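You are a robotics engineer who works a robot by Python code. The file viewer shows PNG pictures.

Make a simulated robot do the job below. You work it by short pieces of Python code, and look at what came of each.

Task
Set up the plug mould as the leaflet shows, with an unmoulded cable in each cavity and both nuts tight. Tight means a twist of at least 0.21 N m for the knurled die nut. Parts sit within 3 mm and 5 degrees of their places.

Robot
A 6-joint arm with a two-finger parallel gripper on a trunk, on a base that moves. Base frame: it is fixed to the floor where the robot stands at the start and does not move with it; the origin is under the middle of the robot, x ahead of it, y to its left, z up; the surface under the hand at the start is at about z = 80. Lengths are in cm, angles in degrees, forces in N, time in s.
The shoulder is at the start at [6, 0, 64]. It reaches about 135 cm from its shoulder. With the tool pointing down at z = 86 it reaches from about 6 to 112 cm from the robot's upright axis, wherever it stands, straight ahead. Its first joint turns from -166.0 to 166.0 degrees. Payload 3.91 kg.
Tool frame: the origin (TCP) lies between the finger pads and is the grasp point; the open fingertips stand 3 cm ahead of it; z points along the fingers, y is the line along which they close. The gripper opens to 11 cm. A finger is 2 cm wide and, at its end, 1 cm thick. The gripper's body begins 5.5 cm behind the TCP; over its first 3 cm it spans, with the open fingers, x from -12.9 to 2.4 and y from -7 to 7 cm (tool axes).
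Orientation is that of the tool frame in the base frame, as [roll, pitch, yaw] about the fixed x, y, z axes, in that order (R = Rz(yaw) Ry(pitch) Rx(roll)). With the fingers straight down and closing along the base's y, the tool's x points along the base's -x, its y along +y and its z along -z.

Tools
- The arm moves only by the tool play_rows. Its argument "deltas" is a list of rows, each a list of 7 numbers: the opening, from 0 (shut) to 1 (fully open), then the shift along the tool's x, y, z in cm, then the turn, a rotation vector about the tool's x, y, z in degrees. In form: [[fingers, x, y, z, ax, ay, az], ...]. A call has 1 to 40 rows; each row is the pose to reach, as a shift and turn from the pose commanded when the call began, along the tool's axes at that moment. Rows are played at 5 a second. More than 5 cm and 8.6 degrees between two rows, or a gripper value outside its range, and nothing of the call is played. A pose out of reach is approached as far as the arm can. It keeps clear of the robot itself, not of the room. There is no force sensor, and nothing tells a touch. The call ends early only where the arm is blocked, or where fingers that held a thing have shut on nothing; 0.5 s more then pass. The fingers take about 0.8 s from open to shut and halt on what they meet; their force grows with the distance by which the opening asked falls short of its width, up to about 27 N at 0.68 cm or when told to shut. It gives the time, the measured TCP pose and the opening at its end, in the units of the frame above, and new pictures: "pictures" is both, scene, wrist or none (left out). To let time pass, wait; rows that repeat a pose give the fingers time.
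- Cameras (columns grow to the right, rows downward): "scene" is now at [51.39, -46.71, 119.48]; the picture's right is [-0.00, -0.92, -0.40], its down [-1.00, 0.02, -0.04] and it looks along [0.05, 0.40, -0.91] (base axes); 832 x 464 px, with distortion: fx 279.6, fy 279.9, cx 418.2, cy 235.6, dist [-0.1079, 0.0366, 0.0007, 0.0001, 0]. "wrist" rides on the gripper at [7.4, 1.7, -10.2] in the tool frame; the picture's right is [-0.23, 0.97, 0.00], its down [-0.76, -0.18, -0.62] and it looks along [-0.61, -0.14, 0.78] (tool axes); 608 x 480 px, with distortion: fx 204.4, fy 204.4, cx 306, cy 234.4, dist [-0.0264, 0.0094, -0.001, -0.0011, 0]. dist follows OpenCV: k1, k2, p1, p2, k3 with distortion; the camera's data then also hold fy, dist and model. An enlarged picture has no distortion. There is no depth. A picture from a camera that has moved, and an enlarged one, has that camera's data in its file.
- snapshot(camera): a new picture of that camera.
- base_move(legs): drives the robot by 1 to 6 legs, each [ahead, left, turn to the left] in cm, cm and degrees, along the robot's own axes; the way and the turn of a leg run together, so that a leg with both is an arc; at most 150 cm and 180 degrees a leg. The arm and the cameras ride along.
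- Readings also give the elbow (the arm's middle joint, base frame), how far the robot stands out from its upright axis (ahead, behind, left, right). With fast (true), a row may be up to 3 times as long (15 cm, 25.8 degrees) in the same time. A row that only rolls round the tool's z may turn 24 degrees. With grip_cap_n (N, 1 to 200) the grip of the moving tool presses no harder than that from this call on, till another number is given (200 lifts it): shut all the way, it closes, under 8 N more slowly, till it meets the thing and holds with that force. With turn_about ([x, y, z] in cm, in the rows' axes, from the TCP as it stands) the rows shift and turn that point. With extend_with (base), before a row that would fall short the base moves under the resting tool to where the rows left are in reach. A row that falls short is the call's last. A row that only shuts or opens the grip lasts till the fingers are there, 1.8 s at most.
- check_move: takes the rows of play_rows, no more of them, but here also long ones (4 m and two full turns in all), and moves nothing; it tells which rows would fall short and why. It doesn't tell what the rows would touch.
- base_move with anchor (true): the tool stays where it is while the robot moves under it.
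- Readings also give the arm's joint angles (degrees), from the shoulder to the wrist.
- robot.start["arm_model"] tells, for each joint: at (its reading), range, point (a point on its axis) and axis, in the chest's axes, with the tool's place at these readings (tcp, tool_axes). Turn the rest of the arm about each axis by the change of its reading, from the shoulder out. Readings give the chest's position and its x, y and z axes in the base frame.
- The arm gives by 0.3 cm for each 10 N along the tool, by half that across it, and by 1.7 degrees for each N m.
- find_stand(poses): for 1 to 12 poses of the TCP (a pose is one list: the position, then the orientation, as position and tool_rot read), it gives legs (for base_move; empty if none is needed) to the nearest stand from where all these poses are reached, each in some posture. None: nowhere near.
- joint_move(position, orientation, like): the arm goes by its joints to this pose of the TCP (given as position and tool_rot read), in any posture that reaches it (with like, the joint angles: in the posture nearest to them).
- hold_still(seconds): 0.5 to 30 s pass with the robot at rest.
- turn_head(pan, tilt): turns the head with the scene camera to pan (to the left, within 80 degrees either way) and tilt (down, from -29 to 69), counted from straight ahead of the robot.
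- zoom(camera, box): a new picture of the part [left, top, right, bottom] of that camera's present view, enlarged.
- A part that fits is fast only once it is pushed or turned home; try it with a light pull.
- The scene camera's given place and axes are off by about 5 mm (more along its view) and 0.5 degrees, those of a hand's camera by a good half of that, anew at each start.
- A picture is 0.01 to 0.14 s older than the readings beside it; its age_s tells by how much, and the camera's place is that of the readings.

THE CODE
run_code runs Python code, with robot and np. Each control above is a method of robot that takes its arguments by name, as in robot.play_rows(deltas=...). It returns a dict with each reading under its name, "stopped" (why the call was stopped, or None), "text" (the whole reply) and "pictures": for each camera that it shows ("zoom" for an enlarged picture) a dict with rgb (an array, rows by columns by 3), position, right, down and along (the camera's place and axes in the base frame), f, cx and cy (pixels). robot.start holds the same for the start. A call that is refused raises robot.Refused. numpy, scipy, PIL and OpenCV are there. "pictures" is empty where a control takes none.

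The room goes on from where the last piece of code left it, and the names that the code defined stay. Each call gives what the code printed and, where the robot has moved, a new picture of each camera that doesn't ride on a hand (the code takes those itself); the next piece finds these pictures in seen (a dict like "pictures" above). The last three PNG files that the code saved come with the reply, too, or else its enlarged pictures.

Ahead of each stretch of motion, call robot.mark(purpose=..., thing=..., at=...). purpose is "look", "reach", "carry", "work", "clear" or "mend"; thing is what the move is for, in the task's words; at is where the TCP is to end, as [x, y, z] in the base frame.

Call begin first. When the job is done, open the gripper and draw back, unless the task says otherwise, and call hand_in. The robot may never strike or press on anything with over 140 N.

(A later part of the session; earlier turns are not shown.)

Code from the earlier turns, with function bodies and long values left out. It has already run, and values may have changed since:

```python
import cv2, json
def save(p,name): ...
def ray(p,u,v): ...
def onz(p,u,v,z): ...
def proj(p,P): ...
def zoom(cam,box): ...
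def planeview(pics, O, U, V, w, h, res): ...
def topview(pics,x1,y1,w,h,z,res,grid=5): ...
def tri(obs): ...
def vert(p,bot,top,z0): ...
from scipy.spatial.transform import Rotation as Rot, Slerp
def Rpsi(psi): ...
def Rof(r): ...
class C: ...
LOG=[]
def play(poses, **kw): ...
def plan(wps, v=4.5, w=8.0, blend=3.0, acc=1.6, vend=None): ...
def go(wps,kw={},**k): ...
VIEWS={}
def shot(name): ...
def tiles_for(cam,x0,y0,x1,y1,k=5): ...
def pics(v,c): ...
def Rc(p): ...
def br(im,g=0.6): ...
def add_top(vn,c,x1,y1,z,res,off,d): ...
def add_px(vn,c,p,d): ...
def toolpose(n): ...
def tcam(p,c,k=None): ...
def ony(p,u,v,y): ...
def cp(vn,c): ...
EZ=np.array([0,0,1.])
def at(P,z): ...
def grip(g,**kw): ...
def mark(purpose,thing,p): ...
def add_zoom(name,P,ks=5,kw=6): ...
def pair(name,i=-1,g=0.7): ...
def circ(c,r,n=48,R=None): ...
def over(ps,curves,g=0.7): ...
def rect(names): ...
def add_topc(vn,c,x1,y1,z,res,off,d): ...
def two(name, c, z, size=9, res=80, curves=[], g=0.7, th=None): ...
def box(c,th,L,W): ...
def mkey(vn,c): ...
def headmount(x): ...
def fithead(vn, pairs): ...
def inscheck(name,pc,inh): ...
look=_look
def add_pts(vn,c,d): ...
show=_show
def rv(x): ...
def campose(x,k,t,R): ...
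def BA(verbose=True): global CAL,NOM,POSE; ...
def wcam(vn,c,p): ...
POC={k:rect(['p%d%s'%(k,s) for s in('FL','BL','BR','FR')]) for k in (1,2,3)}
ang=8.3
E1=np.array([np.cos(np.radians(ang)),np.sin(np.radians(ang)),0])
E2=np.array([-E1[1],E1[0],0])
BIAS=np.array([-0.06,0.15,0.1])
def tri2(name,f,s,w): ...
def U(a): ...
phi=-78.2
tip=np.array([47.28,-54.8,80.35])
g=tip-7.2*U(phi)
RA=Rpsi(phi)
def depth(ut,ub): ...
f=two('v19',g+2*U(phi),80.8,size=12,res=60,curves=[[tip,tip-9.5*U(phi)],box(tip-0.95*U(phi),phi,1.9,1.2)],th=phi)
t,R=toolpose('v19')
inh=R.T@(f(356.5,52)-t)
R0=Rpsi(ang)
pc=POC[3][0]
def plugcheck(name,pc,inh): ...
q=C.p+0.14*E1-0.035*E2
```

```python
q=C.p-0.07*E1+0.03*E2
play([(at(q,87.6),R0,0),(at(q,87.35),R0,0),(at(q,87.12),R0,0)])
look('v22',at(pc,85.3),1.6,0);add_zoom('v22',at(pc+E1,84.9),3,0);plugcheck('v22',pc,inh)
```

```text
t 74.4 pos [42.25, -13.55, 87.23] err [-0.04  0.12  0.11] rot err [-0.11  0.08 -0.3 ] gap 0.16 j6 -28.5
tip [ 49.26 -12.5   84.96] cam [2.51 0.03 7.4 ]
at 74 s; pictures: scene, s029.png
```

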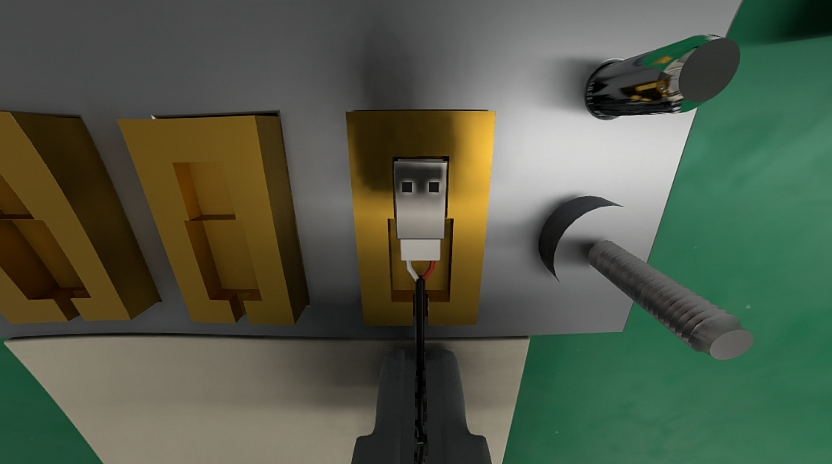

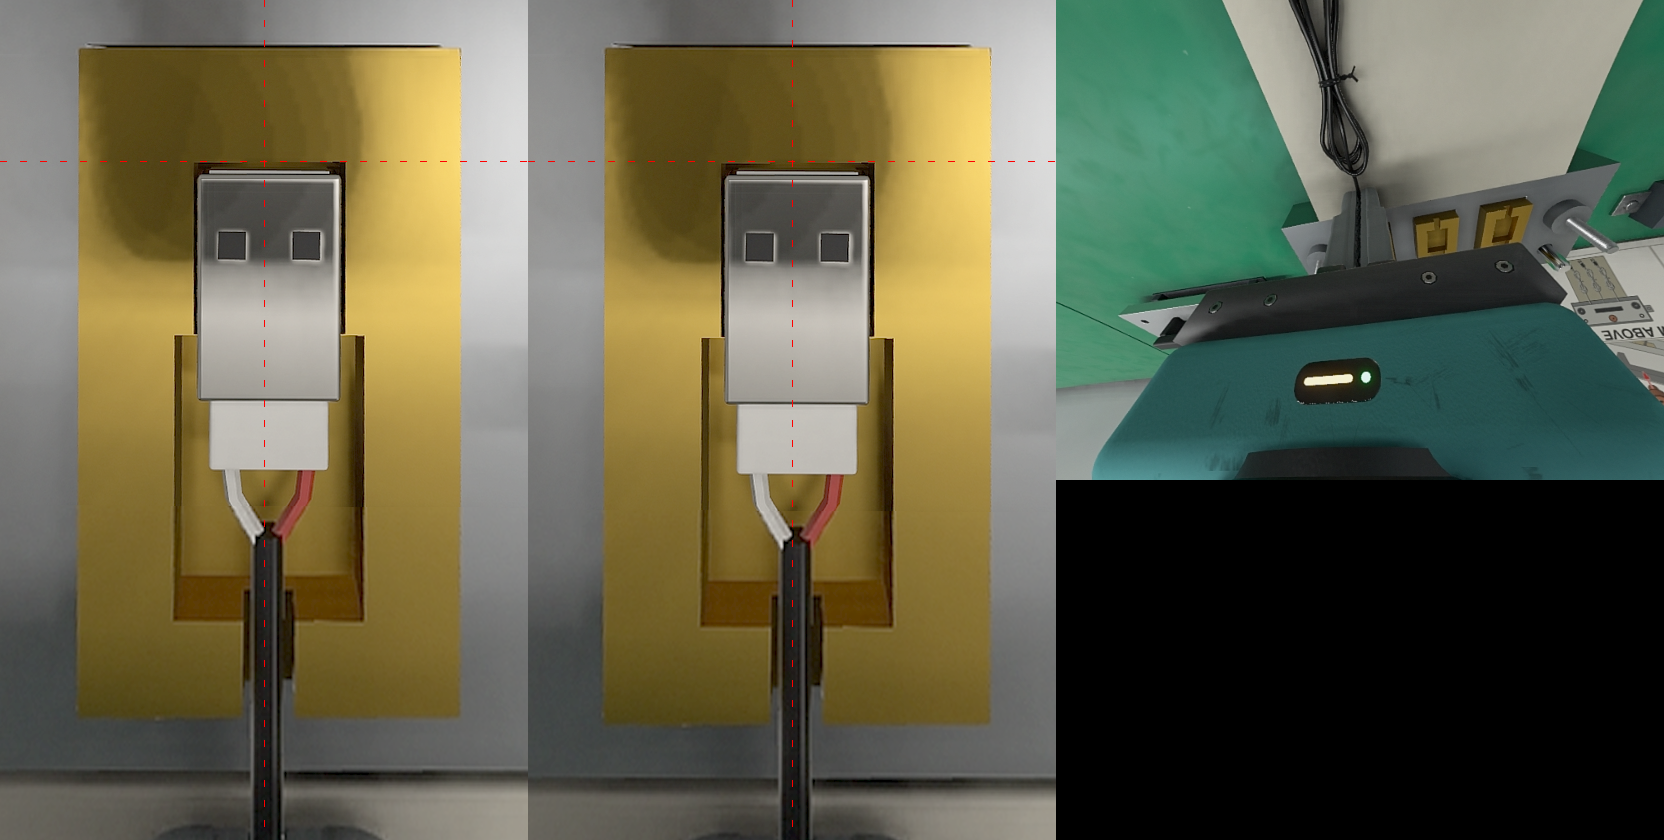

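```python
OFFC=C.p-(pc-R0@inh);print(OFFC@E1,OFFC@E2)
mark('clear','first cable',at(C.p,93))
grip(2.0)
look('v23',at(pc,85.3),1.6,0);add_zoom('v23',at(pc+E1,84.9),3,0);plugcheck('v23',pc,inh)
ims=[topview(cp('v1','scene'),81,-10,20,8,80.65,50,grid=1),topview(cp('v3','scene'),27,31,20,8,80.65,50,grid=1),topview(cp('v3','wrist'),27,31,20,8,80.65,50,grid=1)]
show(br(np.vstack(ims),.6))
```

```text
1.8577181171939996 -0.16209024042040426
t 75.0 pos [42.3, -13.52, 87.25] err [0.01 0.15 0.13] rot err [-0.11  0.08 -0.2 ] gap 1.96 j6 -28.6
tip [ 49.32 -12.51  84.84] cam [2.57 0.01 7.28]
at 75 s; pictures: scene, s030.png, s031.png
```

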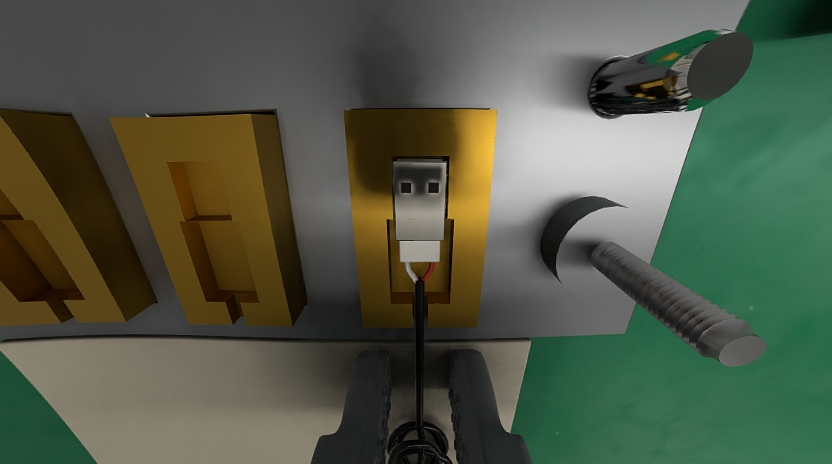

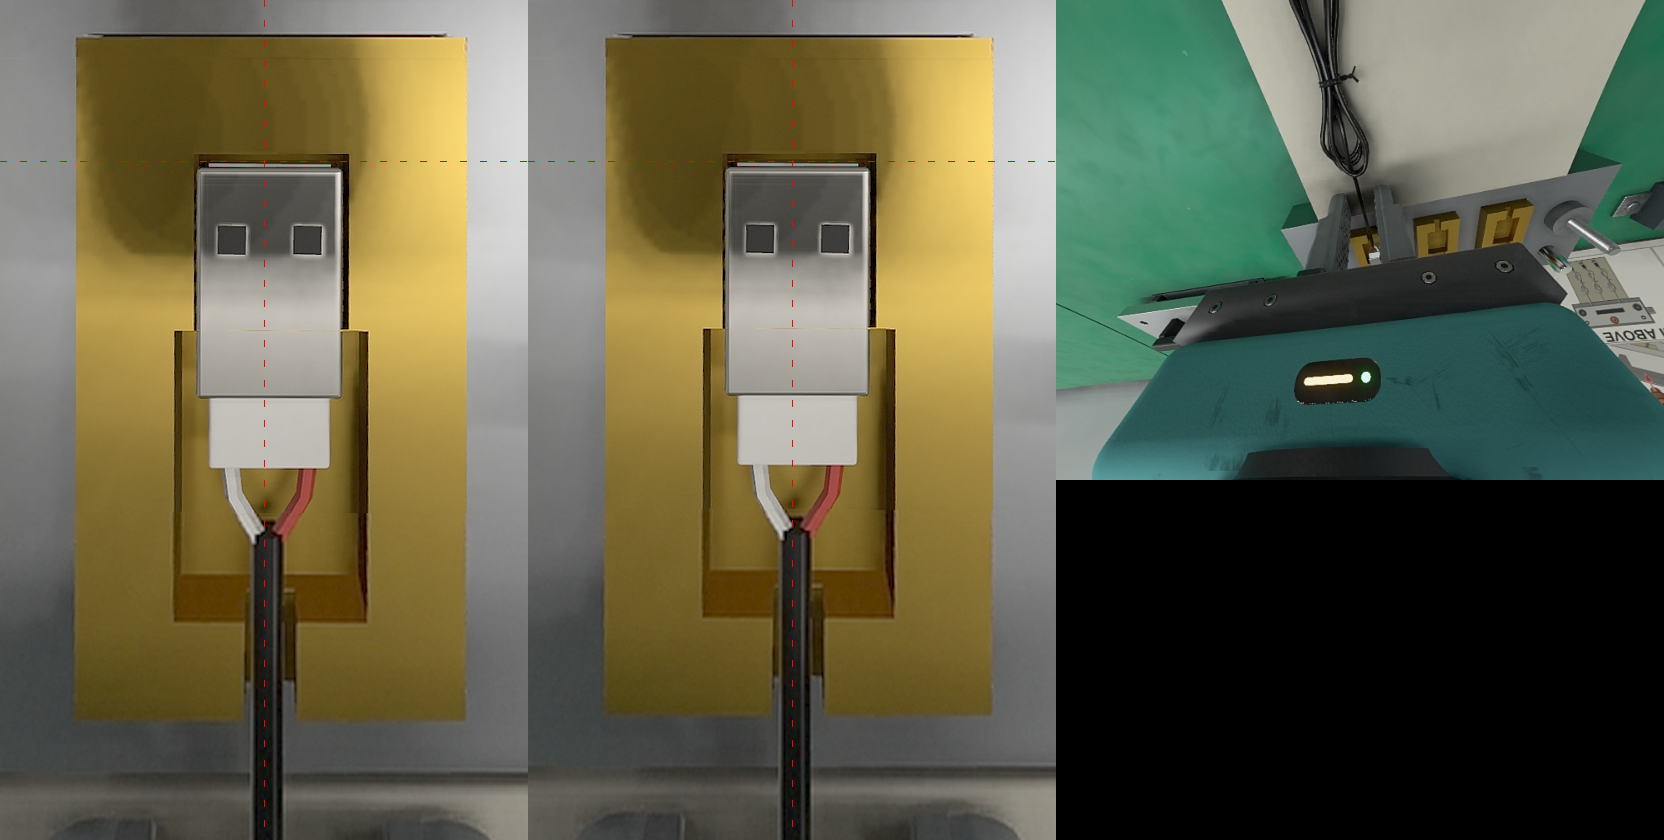

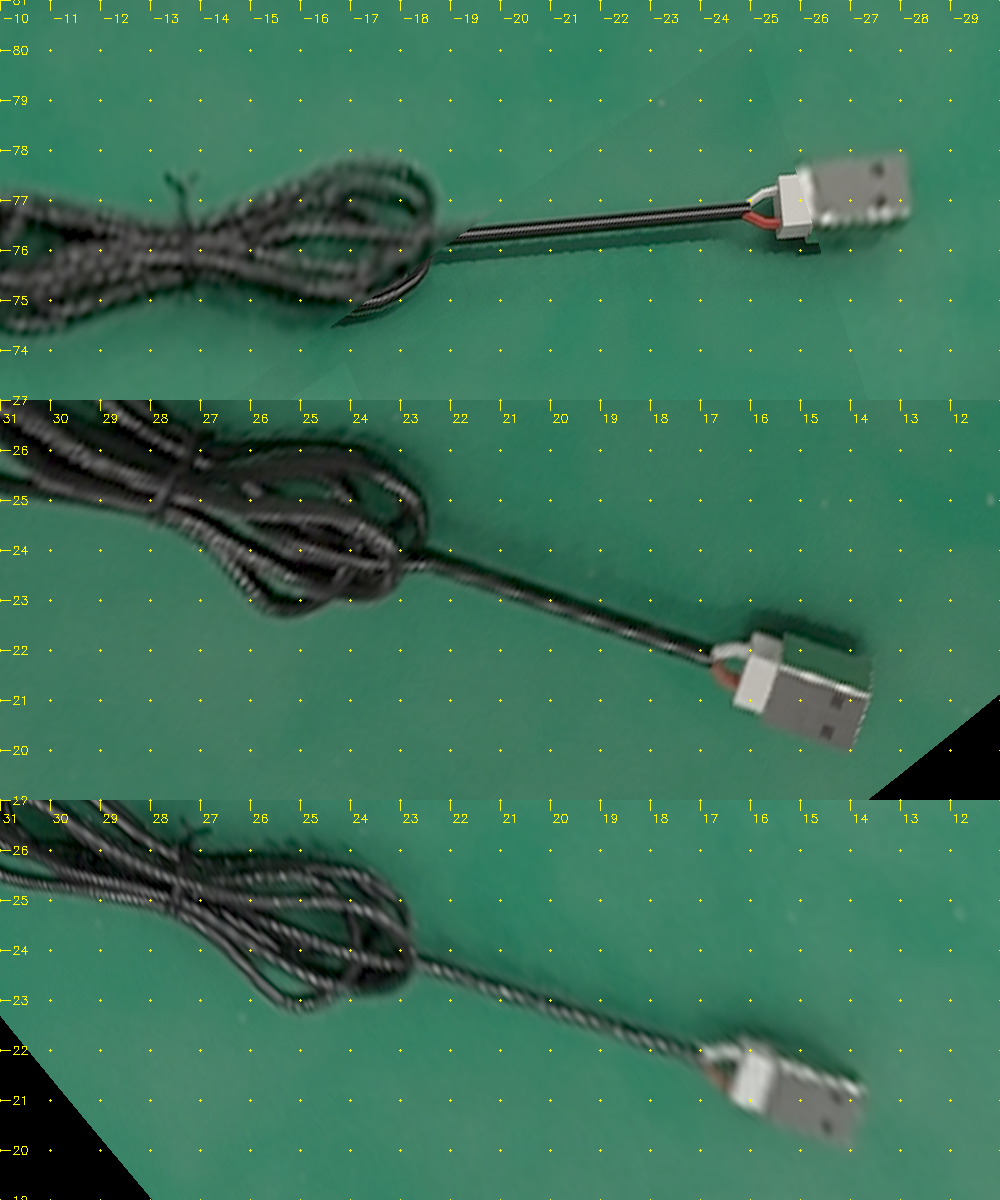

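```python
phi=-84.6;tip=np.array([77.15,-28.15,80.6]);g=tip-7.2*U(phi)
for n,pts in [('v15',[(5,328),(125,367),(340,461)]),('v1',[(377,2),(245,355)]),('v0',[(512,2),(178,167)])]:
    for uv in pts: P=onz(cp(n,'scene')[0],*uv,79.92);print(n,P,(P-g)@E1)
for p,R,r in LOG:
    if p[0]>57: print(p,np.round(np.degrees(np.arctan2(-R[1,0],-R[0,0]))),r['stands out'])
print([ (np.round(p[0],1),r['stands out'][0]) for p,R,r in LOG if abs(R[0,0])<0.25])
```

```text
v15 [ 89.17 -48.38  79.92] 8.613121025373745
v15 [ 88.49 -43.43  79.92] 8.651010216265561
v15 [ 86.73 -29.85  79.92] 8.872537038041585
v1 [ 86.39 -30.38  79.92] 8.45834605162741
v1 [77.39 25.75 79.92] 7.657834145174345
v0 [ 88.79 -45.05  79.92] 8.709061899076618
v0 [75.09 45.89 79.92] 8.290071331714547
[60.61 -7.15 86.3 ] -32.0 [72.1, 30.5, 30.5, 30.5]
[ 58.44 -11.97  84.2 ] -33.0 [69.9, 30.5, 30.5, 30.5]
[ 58.44 -11.97  84.2 ] -33.0 [69.9, 30.5, 30.5, 30.5]
[ 73.97 -34.65  86.3 ] -136.0 [82.9, 30.5, 30.5, 44.9]
[ 74.04 -34.75  84.25] -136.0 [83.0, 30.5, 30.5, 45.0]
[ 74.04 -34.75  84.25] -136.0 [83.0, 30.5, 30.5, 45.0]
[(np.float64(45.4), 51.7), (np.float64(45.8), 52.4), (np.float64(45.8), 52.4), (np.float64(51.5), 57.7), (np.float64(51.5), 57.8), (np.float64(51.5), 57.7), (np.float64(45.2), 52.0), (np.float64(45.2), 52.0), (np.float64(48.6), 54.4), (np.float64(48.8), 54.7), (np.float64(48.8), 54.6), (np.float64(47.5), 53.4), (np.float64(47.6), 53.5), (np.float64(47.6), 53.9), (np.float64(46.1), 52.0), (np.float64(46.1), 52.0), (np.float64(46.1), 52.2), (np.float64(46.8), 52.7), (np.float64(46.7), 52.6), (np.float64(46.7), 52.7), (np.float64(45.9), 52.6), (np.float64(45.9), 52.7), (np.float64(45.9), 52.8)]
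at 75 s; pictures: none, as the robot has not moved
```

```python
RA=Rpsi(phi)
mark('reach','second cable',at(g,83.1))
go([(at(C.p,93.5),R0,2.0),(at(g-BIAS,92.5),RA,2.0),(at(g-BIAS,85),RA,2.0)],blend=3)
look('v24',g+U(phi)*5.5,3,5);add_zoom('v24',g,3,5);f=two('v24',g+2*U(phi),80.55,size=12,res=60,curves=[[tip,tip-9.5*U(phi)],box(tip-0.95*U(phi),phi,1.9,1.2)],th=phi);print(toolpose('v24')[0],g)
```

```text
t 79.1 pos [76.41, -21.22, 85.18] err [-0.12 -0.09  0.18] rot err [-0.01  0.1  -0.  ] gap 1.96 j6 67.8
[ 76.37 -21.19  85.13] [ 76.47 -20.98  80.6 ]
at 79 s; pictures: scene, s032.png
```

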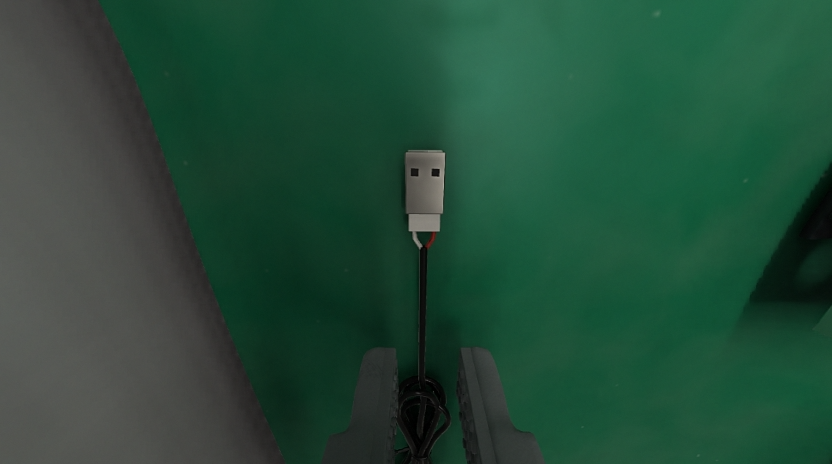

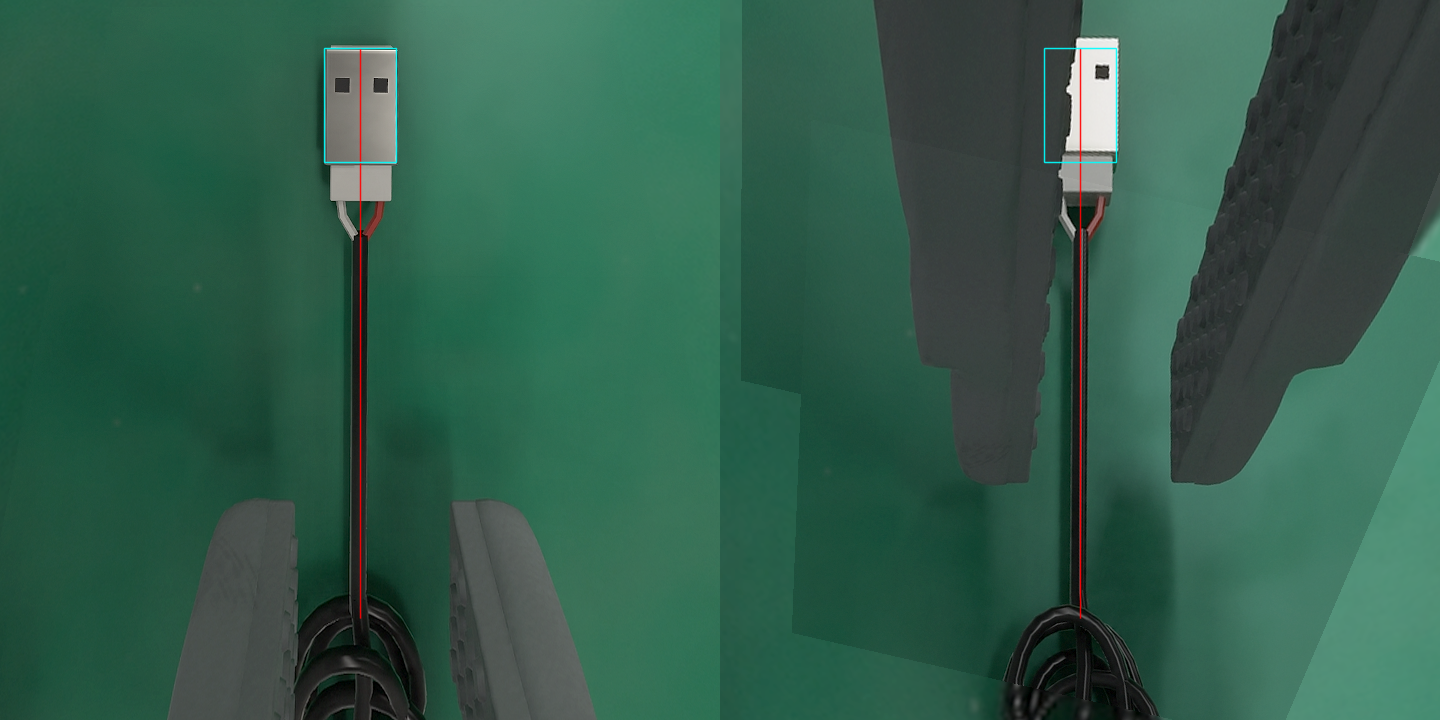

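```python
phi=-85.0;RA=Rpsi(phi);q=C.p+[0.12,0.0,0]
mark('reach','second cable',at(q,83.1))
go([(at(q,82.97),RA,2.0)],v=1.5,acc=0.6);grip(0)
look('v25',g+U(phi)*5.5,3,0);t,R=toolpose('v25');inh=R.T@(at(f(361,46),80.78)-t);print(inh);inh[1]=0.03
pc=POC[2][0];q=at(pc+1.86*E1-0.11*E2-R0@inh,87.8)
mark('carry','second cable',at(q,87.2))
go([(at(C.p,93.5),Rpsi(phi+3),0),(at(q,93.5),R0,0),(q,R0,0)],blend=3,vend=1.0)
look('v26',at(pc,85.3),1.6,0);add_zoom('v26',at(pc+E1,85.5),3,0);plugcheck('v26',pc,inh)
```

```text
t 80.5 pos [76.55, -21.21, 83.12] err [-0.1  -0.08  0.15] rot err [ 0.08  0.21 -0.1 ] gap 1.96 j6 68.4
t 81.0 pos [76.54, -21.01, 83.15] err [-0.11  0.12  0.18] rot err [ 0.13 -0.29 -0.  ] gap 0.17 j6 68.2
[-7.13 -0.04  2.34]
t 85.2 pos [41.52, -8.39, 88.05] err [-0.03  0.07  0.25] rot err [-0.23  0.17 -0.2 ] gap 0.17 j6 -21.2
tip [48.65 -7.41 85.67] cam [ 2.63 -0.05  8.11]
at 85 s; pictures: scene, s033.png
```

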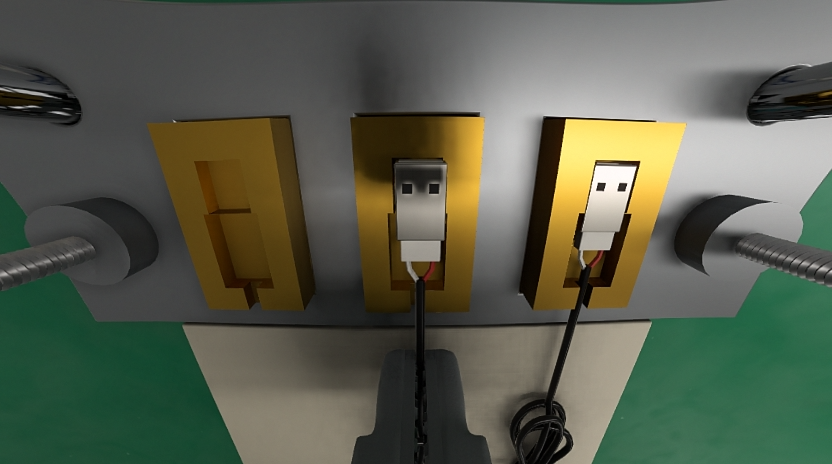

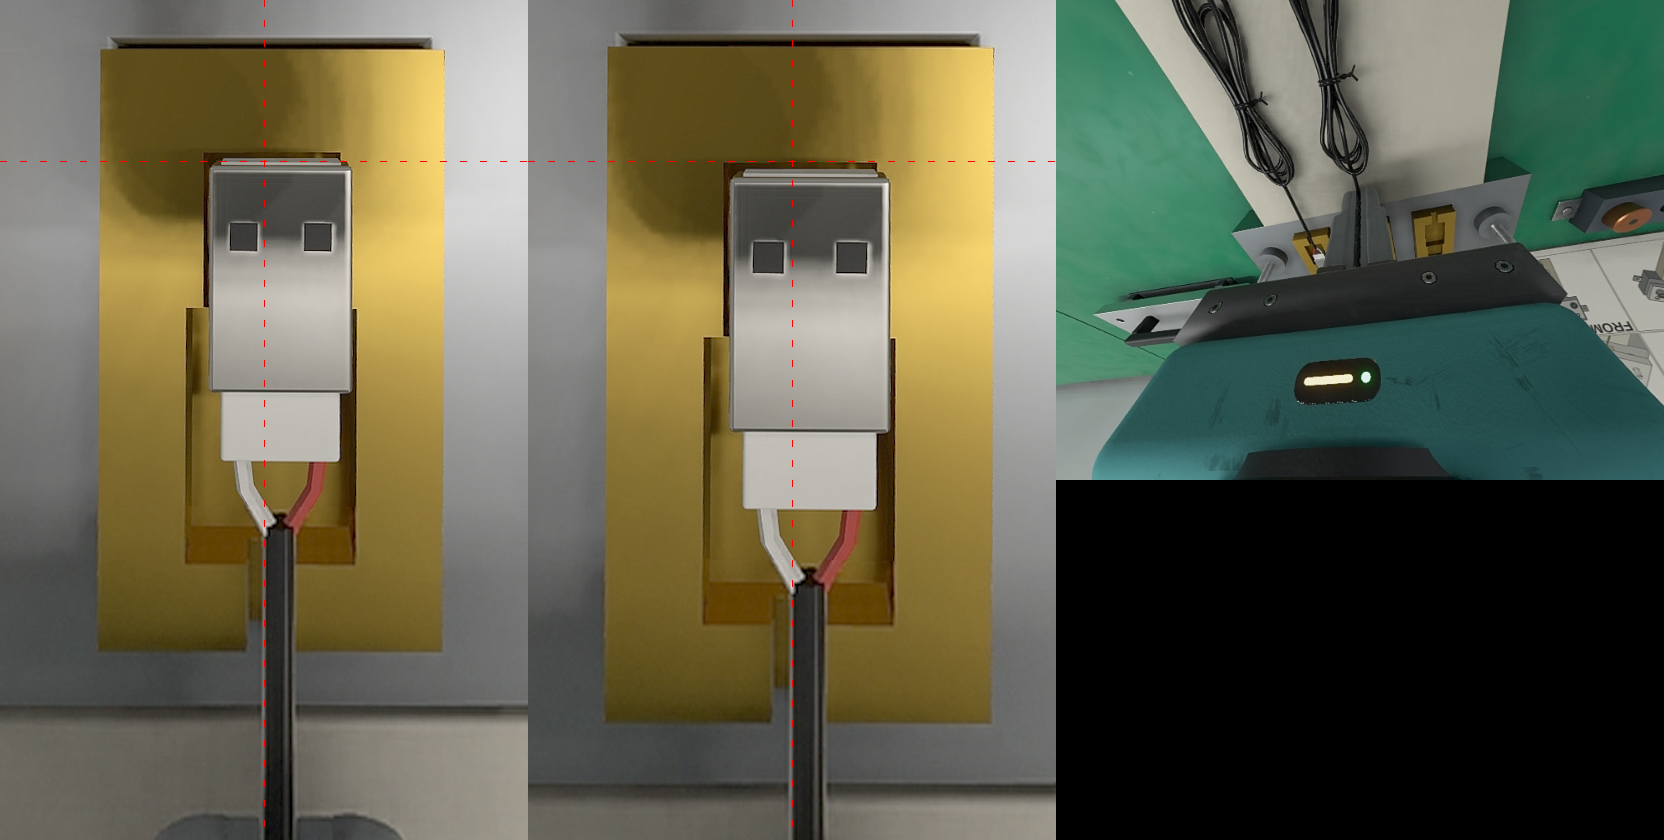

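```python
q=C.p-0.11*E1+0.075*E2
play([(at(q,87.65),R0,0),(at(q,87.48),R0,0)])
look('v27',at(pc,85.3),1.6,0);add_zoom('v27',at(pc+E1,85.3),3,0);plugcheck('v27',pc,inh)
```

```text
t 86.0 pos [41.48, -8.27, 87.49] err [0.05 0.13 0.01] rot err [-0.23  0.17 -0.2 ] gap 0.17 j6 -21.0
tip [48.51 -7.28 85.24] cam [2.5  0.1  7.68]
at 86 s; pictures: scene, s034.png
```

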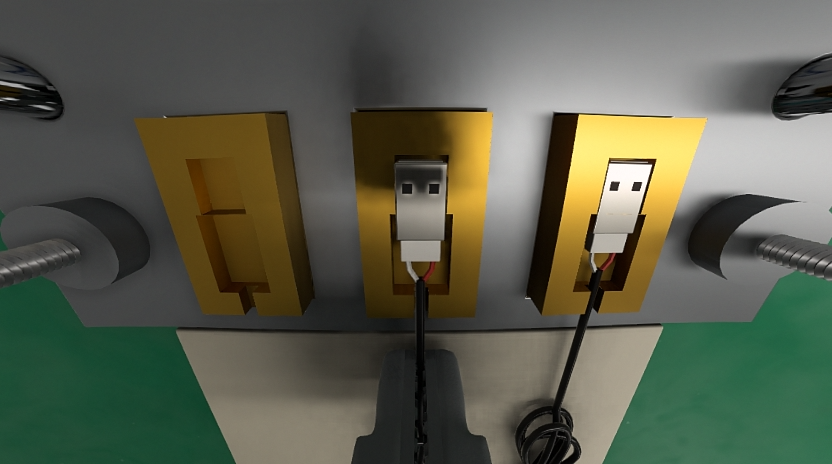

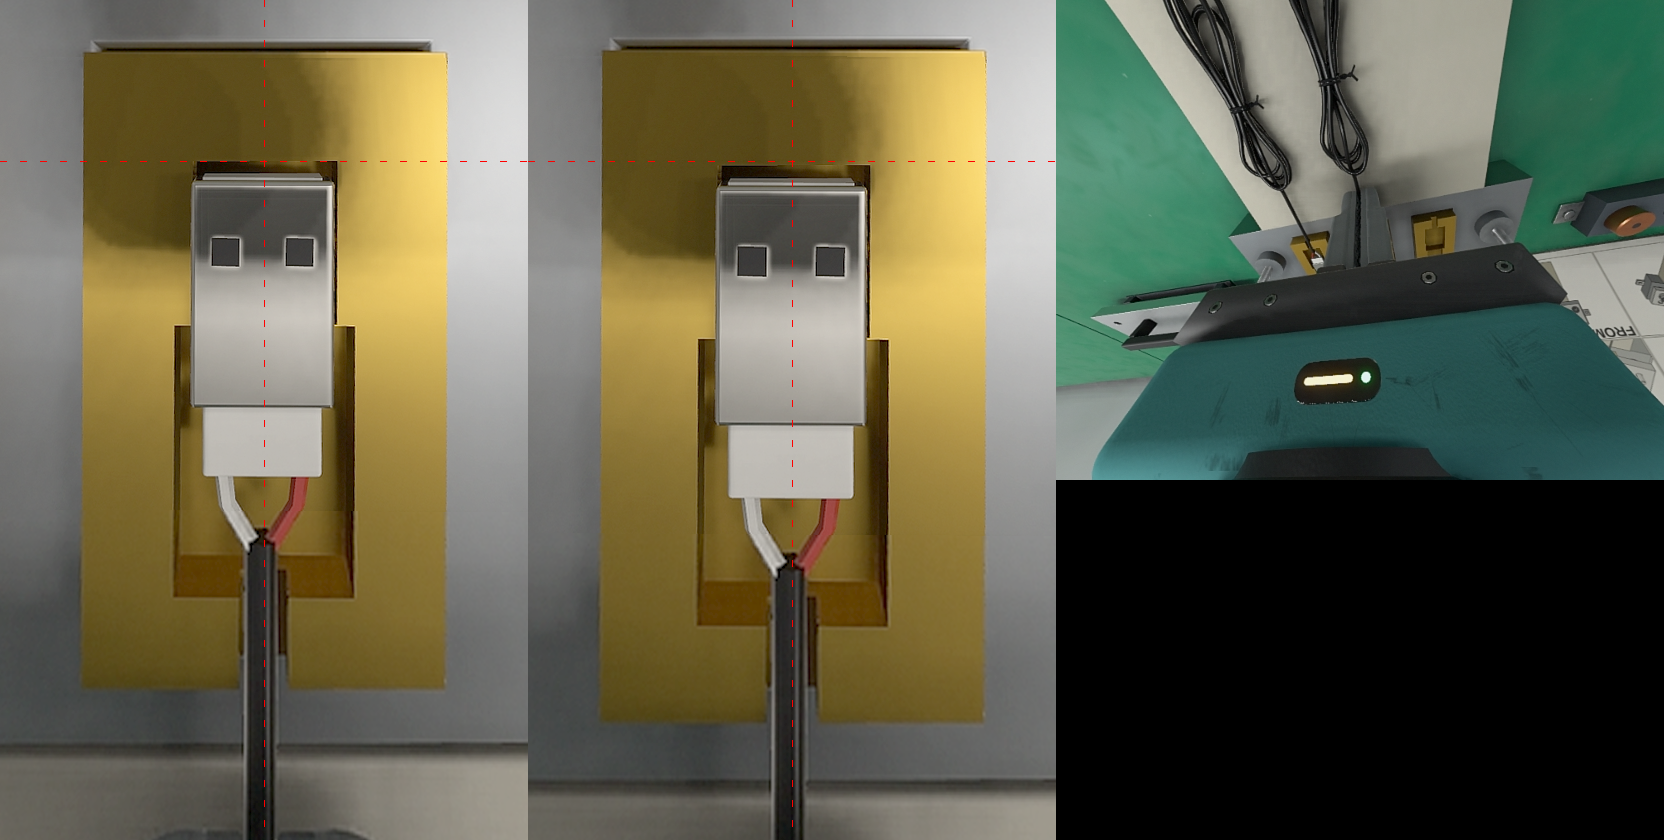

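```python
q=C.p-0.03*E2
play([(at(q,87.35),R0,0),(at(q,87.1),R0,0)])
look('v28',at(pc,85.3),1.6,0);add_zoom('v28',at(pc+E1,84.9),3,0);plugcheck('v28',pc,inh)
```

```text
t 86.7 pos [41.44, -8.31, 87.25] err [0.   0.12 0.15] rot err [-0.21  0.07 -0.2 ] gap 0.17 j6 -21.1
tip [48.54 -7.32 84.94] cam [2.52 0.05 7.38]
at 87 s; pictures: scene, s035.png
```

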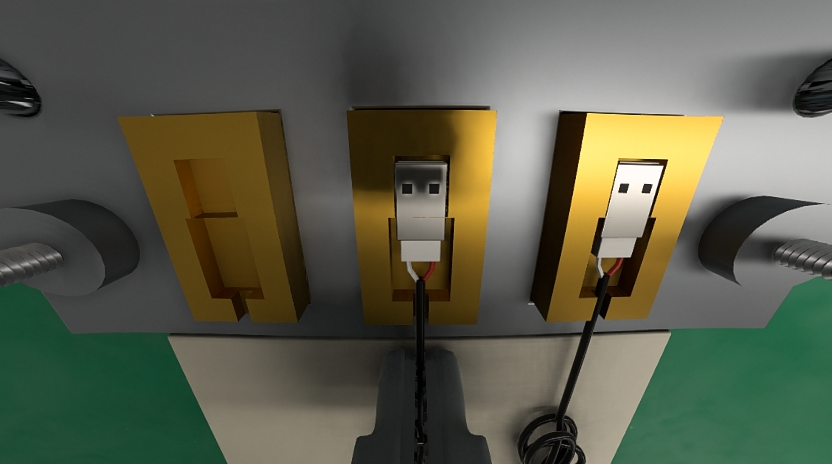

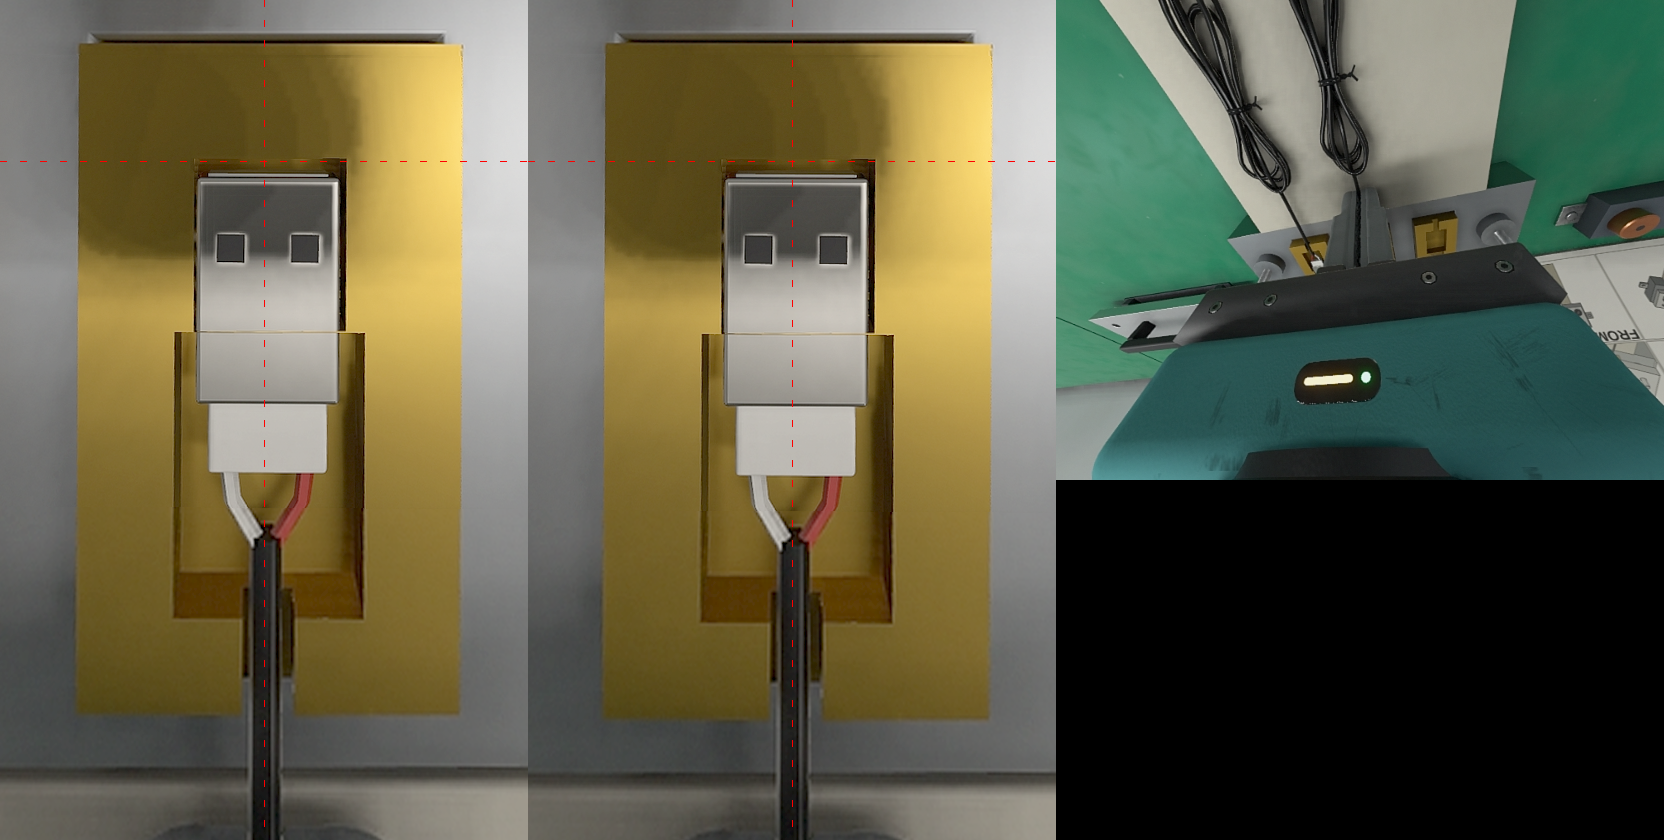

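```python
OFFC=C.p-(pc-R0@inh);print(OFFC@E1,OFFC@E2)
def rows_of(ch): return [[float(np.clip(g/11,0,1))]+list(map(float,C.R.T@(np.array(p)-C.p)))+list(map(float,Rot.from_matrix(C.R.T@R).as_rotvec(degrees=True))) for p,R,g in ch]
phi=-108.7;tip=np.array([20.85,13.85,80.6]);g=tip-7.2*U(phi);RA=Rpsi(phi)
wp=[(at(C.p,93.5),R0,2.0),(at(g-BIAS,92.5),RA,2.0),(at(g-BIAS,85),RA,2.0)]
ck=robot.check_move(deltas=rows_of(plan(wp)+[(at(g,83),RA,2)]));print(ck['text'])
```

```text
1.749999999999996 -0.06500000000000009
every row is in reach
at 87 s; pictures: scene
```

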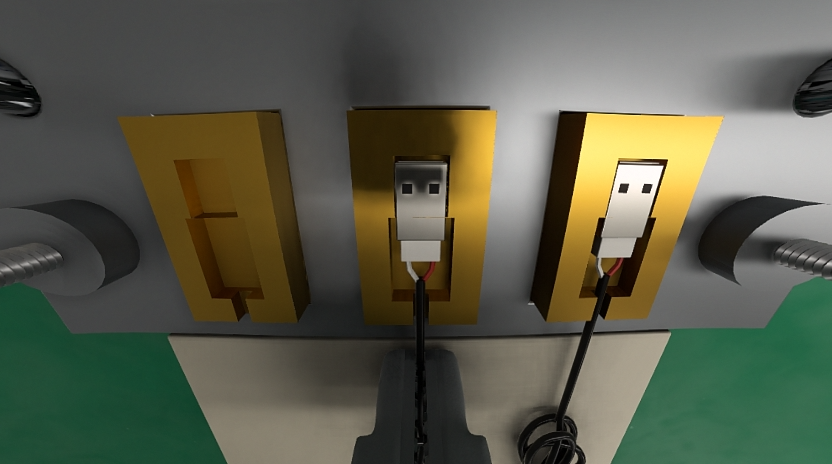

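```python
mark('clear','second cable',at(C.p,93));grip(2.0)
mark('reach','third cable',at(g,83.1));go(wp,blend=3)
look('v29',g+U(phi)*5.5,3,5);add_zoom('v29',g,3,5);f=two('v29',g+2*U(phi),80.55,size=12,res=60,curves=[[tip,tip-9.5*U(phi)],box(tip-0.95*U(phi),phi,1.9,1.2)],th=phi);print(toolpose('v29')[0],g)
```

```text
t 87.2 pos [41.53, -8.25, 87.2] err [0.09 0.18 0.1 ] rot err [-0.23  0.17 -0.2 ] gap 1.98 j6 -21.0
t 91.9 pos [23.1, 20.45, 85.01] err [-0.12 -0.07  0.01] rot err [ 0.03  0.09 -0.  ] gap 1.98 j6 159.1
[23.11 20.52 85.01] [23.16 20.67 80.6 ]
at 92 s; pictures: scene, s036.png
```

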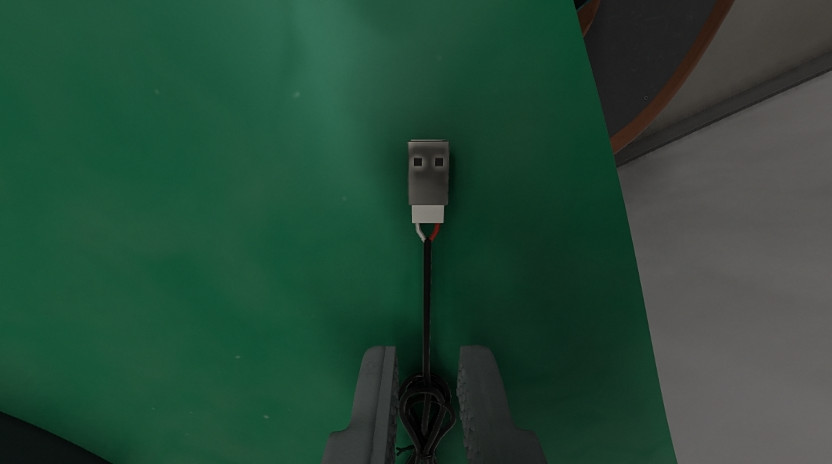

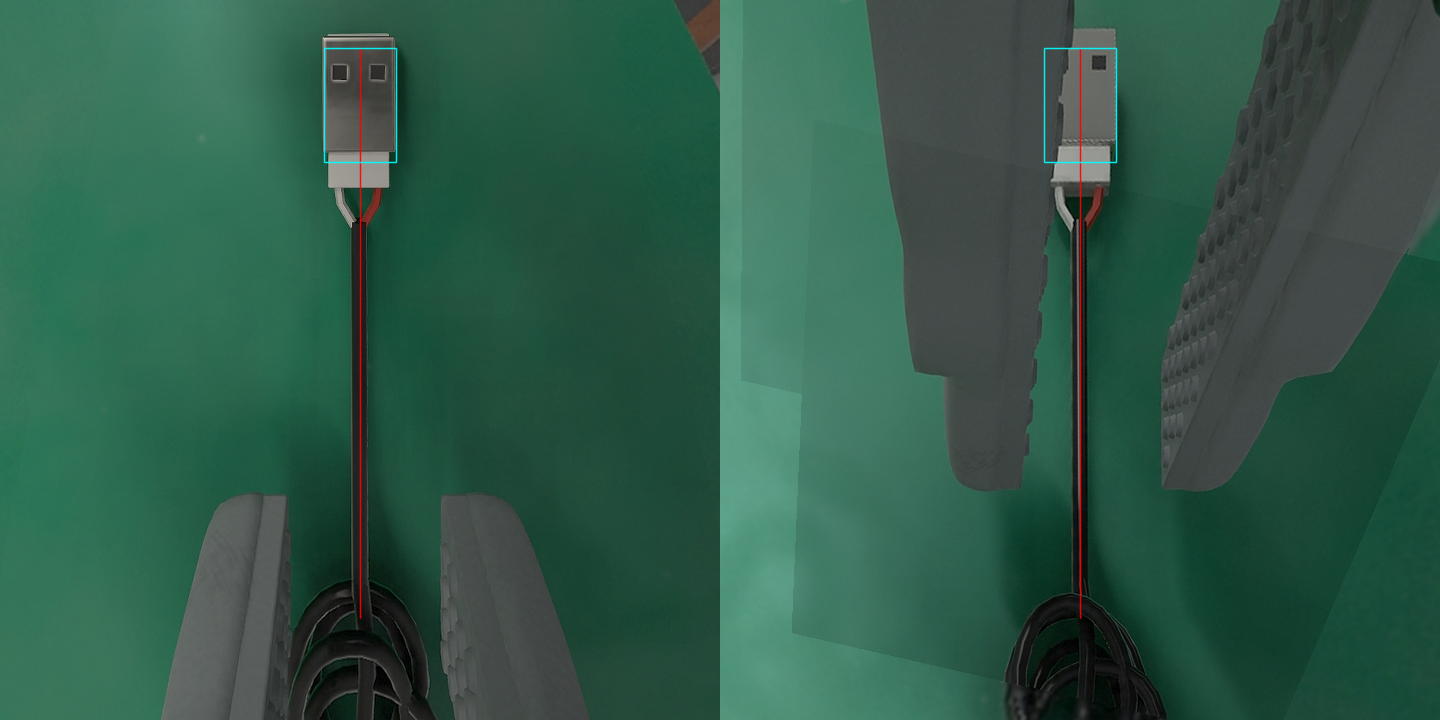

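```python
q=C.p+[0.0,-0.08,0]
mark('reach','third cable',at(q,83.1))
go([(at(q,83.02),RA,2.0)],v=1.5,acc=0.6);grip(0)
look('v30',g+U(phi)*5.5,3,0);t,R=toolpose('v30');inh=R.T@(at(f(358.5,33.5),80.72)-t);print(inh);inh[1]=0.03
pc=POC[1][0];q=at(pc+1.80*E1-0.09*E2-R0@inh,87.7)
mark('carry','third cable',at(q,87.2))
go([(at(C.p,93.5),Rpsi(phi+12),0),(at(q,93.5),R0,0),(q,R0,0)],blend=3,vend=1.0)
look('v31',at(pc,85.3),1.6,0);add_zoom('v31',at(pc+E1,85.5),3,0);plugcheck('v31',pc,inh)
```

```text
t 93.0 pos [23.14, 20.61, 83.03] err [-0.08  0.17  0.01] rot err [ 0.03  0.09 -0.  ] gap 1.98 j6 159.1
t 93.5 pos [23.09, 20.61, 83.06] err [-0.13  0.17  0.04] rot err [ 0.03  0.09 -0.  ] gap 0.18 j6 159.1
[-7.34  0.08  2.34]
t 98.2 pos [40.53, -3.09, 87.69] err [-0.02  0.23 -0.01] rot err [-0.21  0.07 -0.2 ] gap 0.18 j6 -13.1
tip [47.85 -2.13 85.35] cam [2.35 0.09 7.8 ]
at 98 s; pictures: scene, s037.png
```

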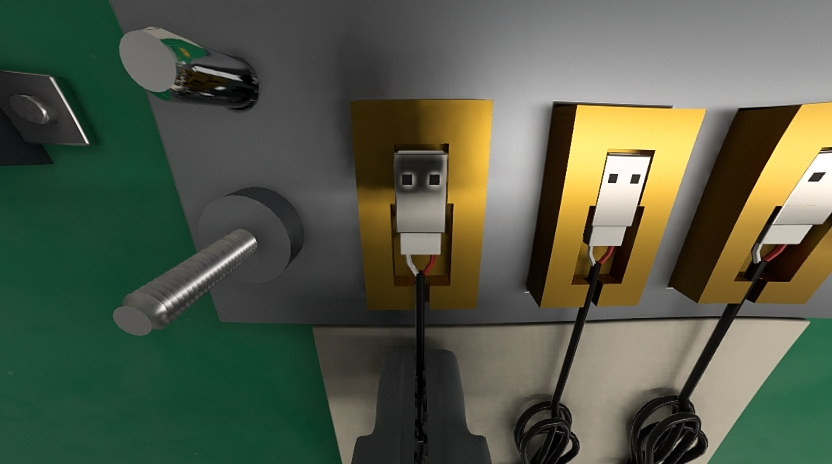

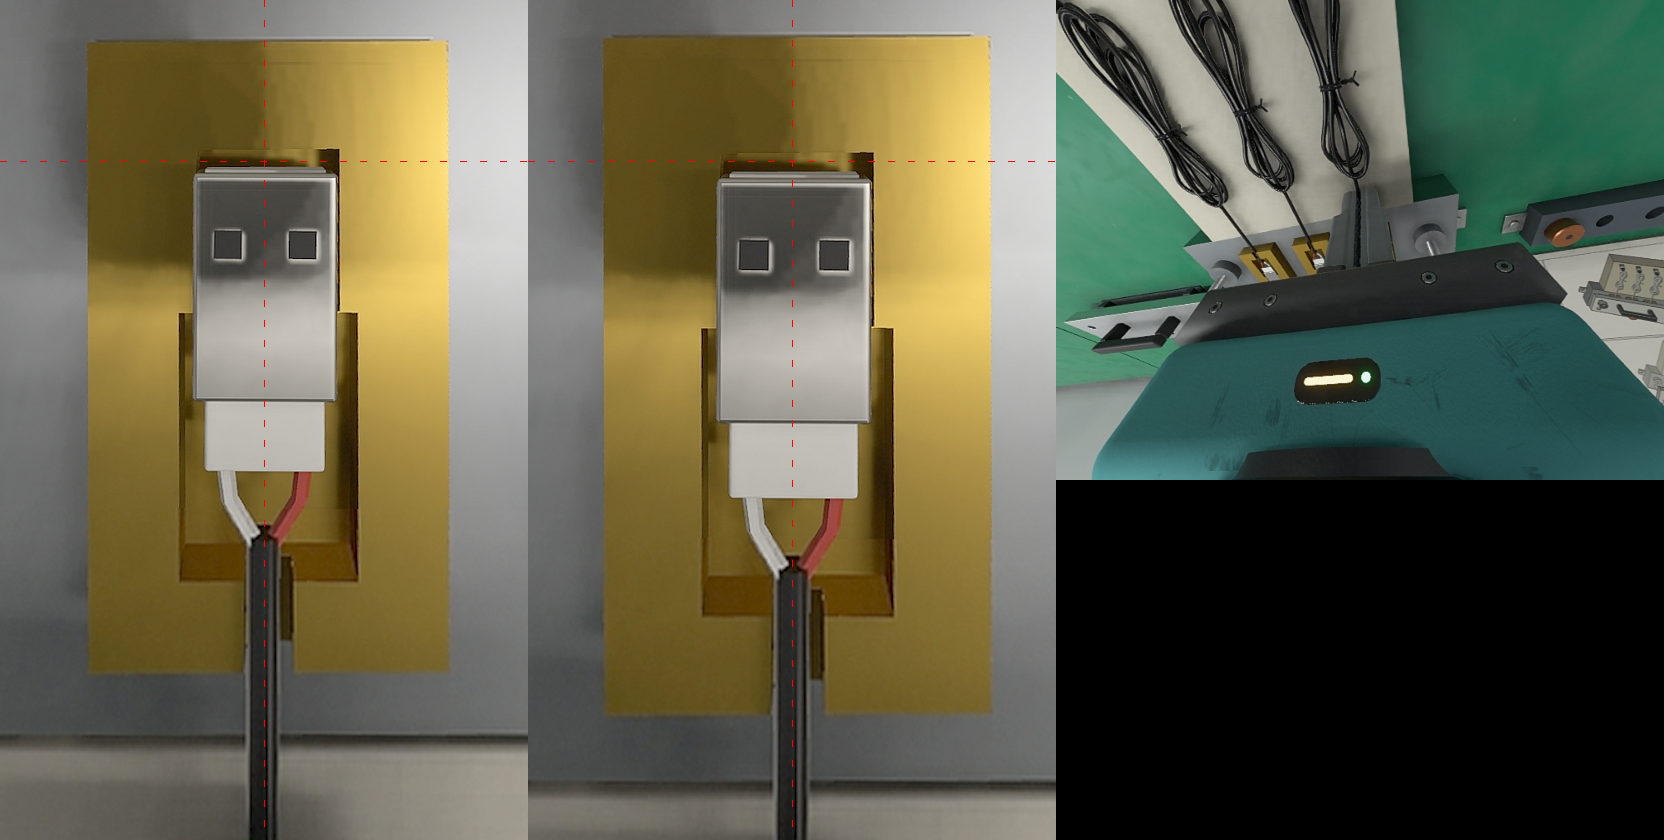

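```python
q=C.p-0.04*E2+0.03*E1
play([(at(q,87.62),R0,0),(at(q,87.4),R0,0),(at(q,87.15),R0,0)])
look('v32',at(pc,85.3),1.6,0);add_zoom('v32',at(pc+E1,84.9),3,0);plugcheck('v32',pc,inh)
zp=add_zoom('v32',[58,-33,83],0,4)[0];show(br(zp['rgb'],.6))
ims=[topview(cp(n,cam),68,-20,30,16,82.5,26,grid=5) for n,cam in [('v0','scene'),('v0','wrist'),('v1','scene'),('v5','scene')]]
show(br(np.vstack([np.hstack(ims[i:i+2]) for i in (0,2)])))
```

```text
t 99.1 pos [40.5, -3.28, 87.22] err [-0.08  0.08  0.07] rot err [-0.21  0.07 -0.2 ] gap 0.18 j6 -13.1
tip [47.79 -2.21 84.86] cam [2.28 0.01 7.31]
at 99 s; pictures: scene, s038.png, s039.png, s040.png
```

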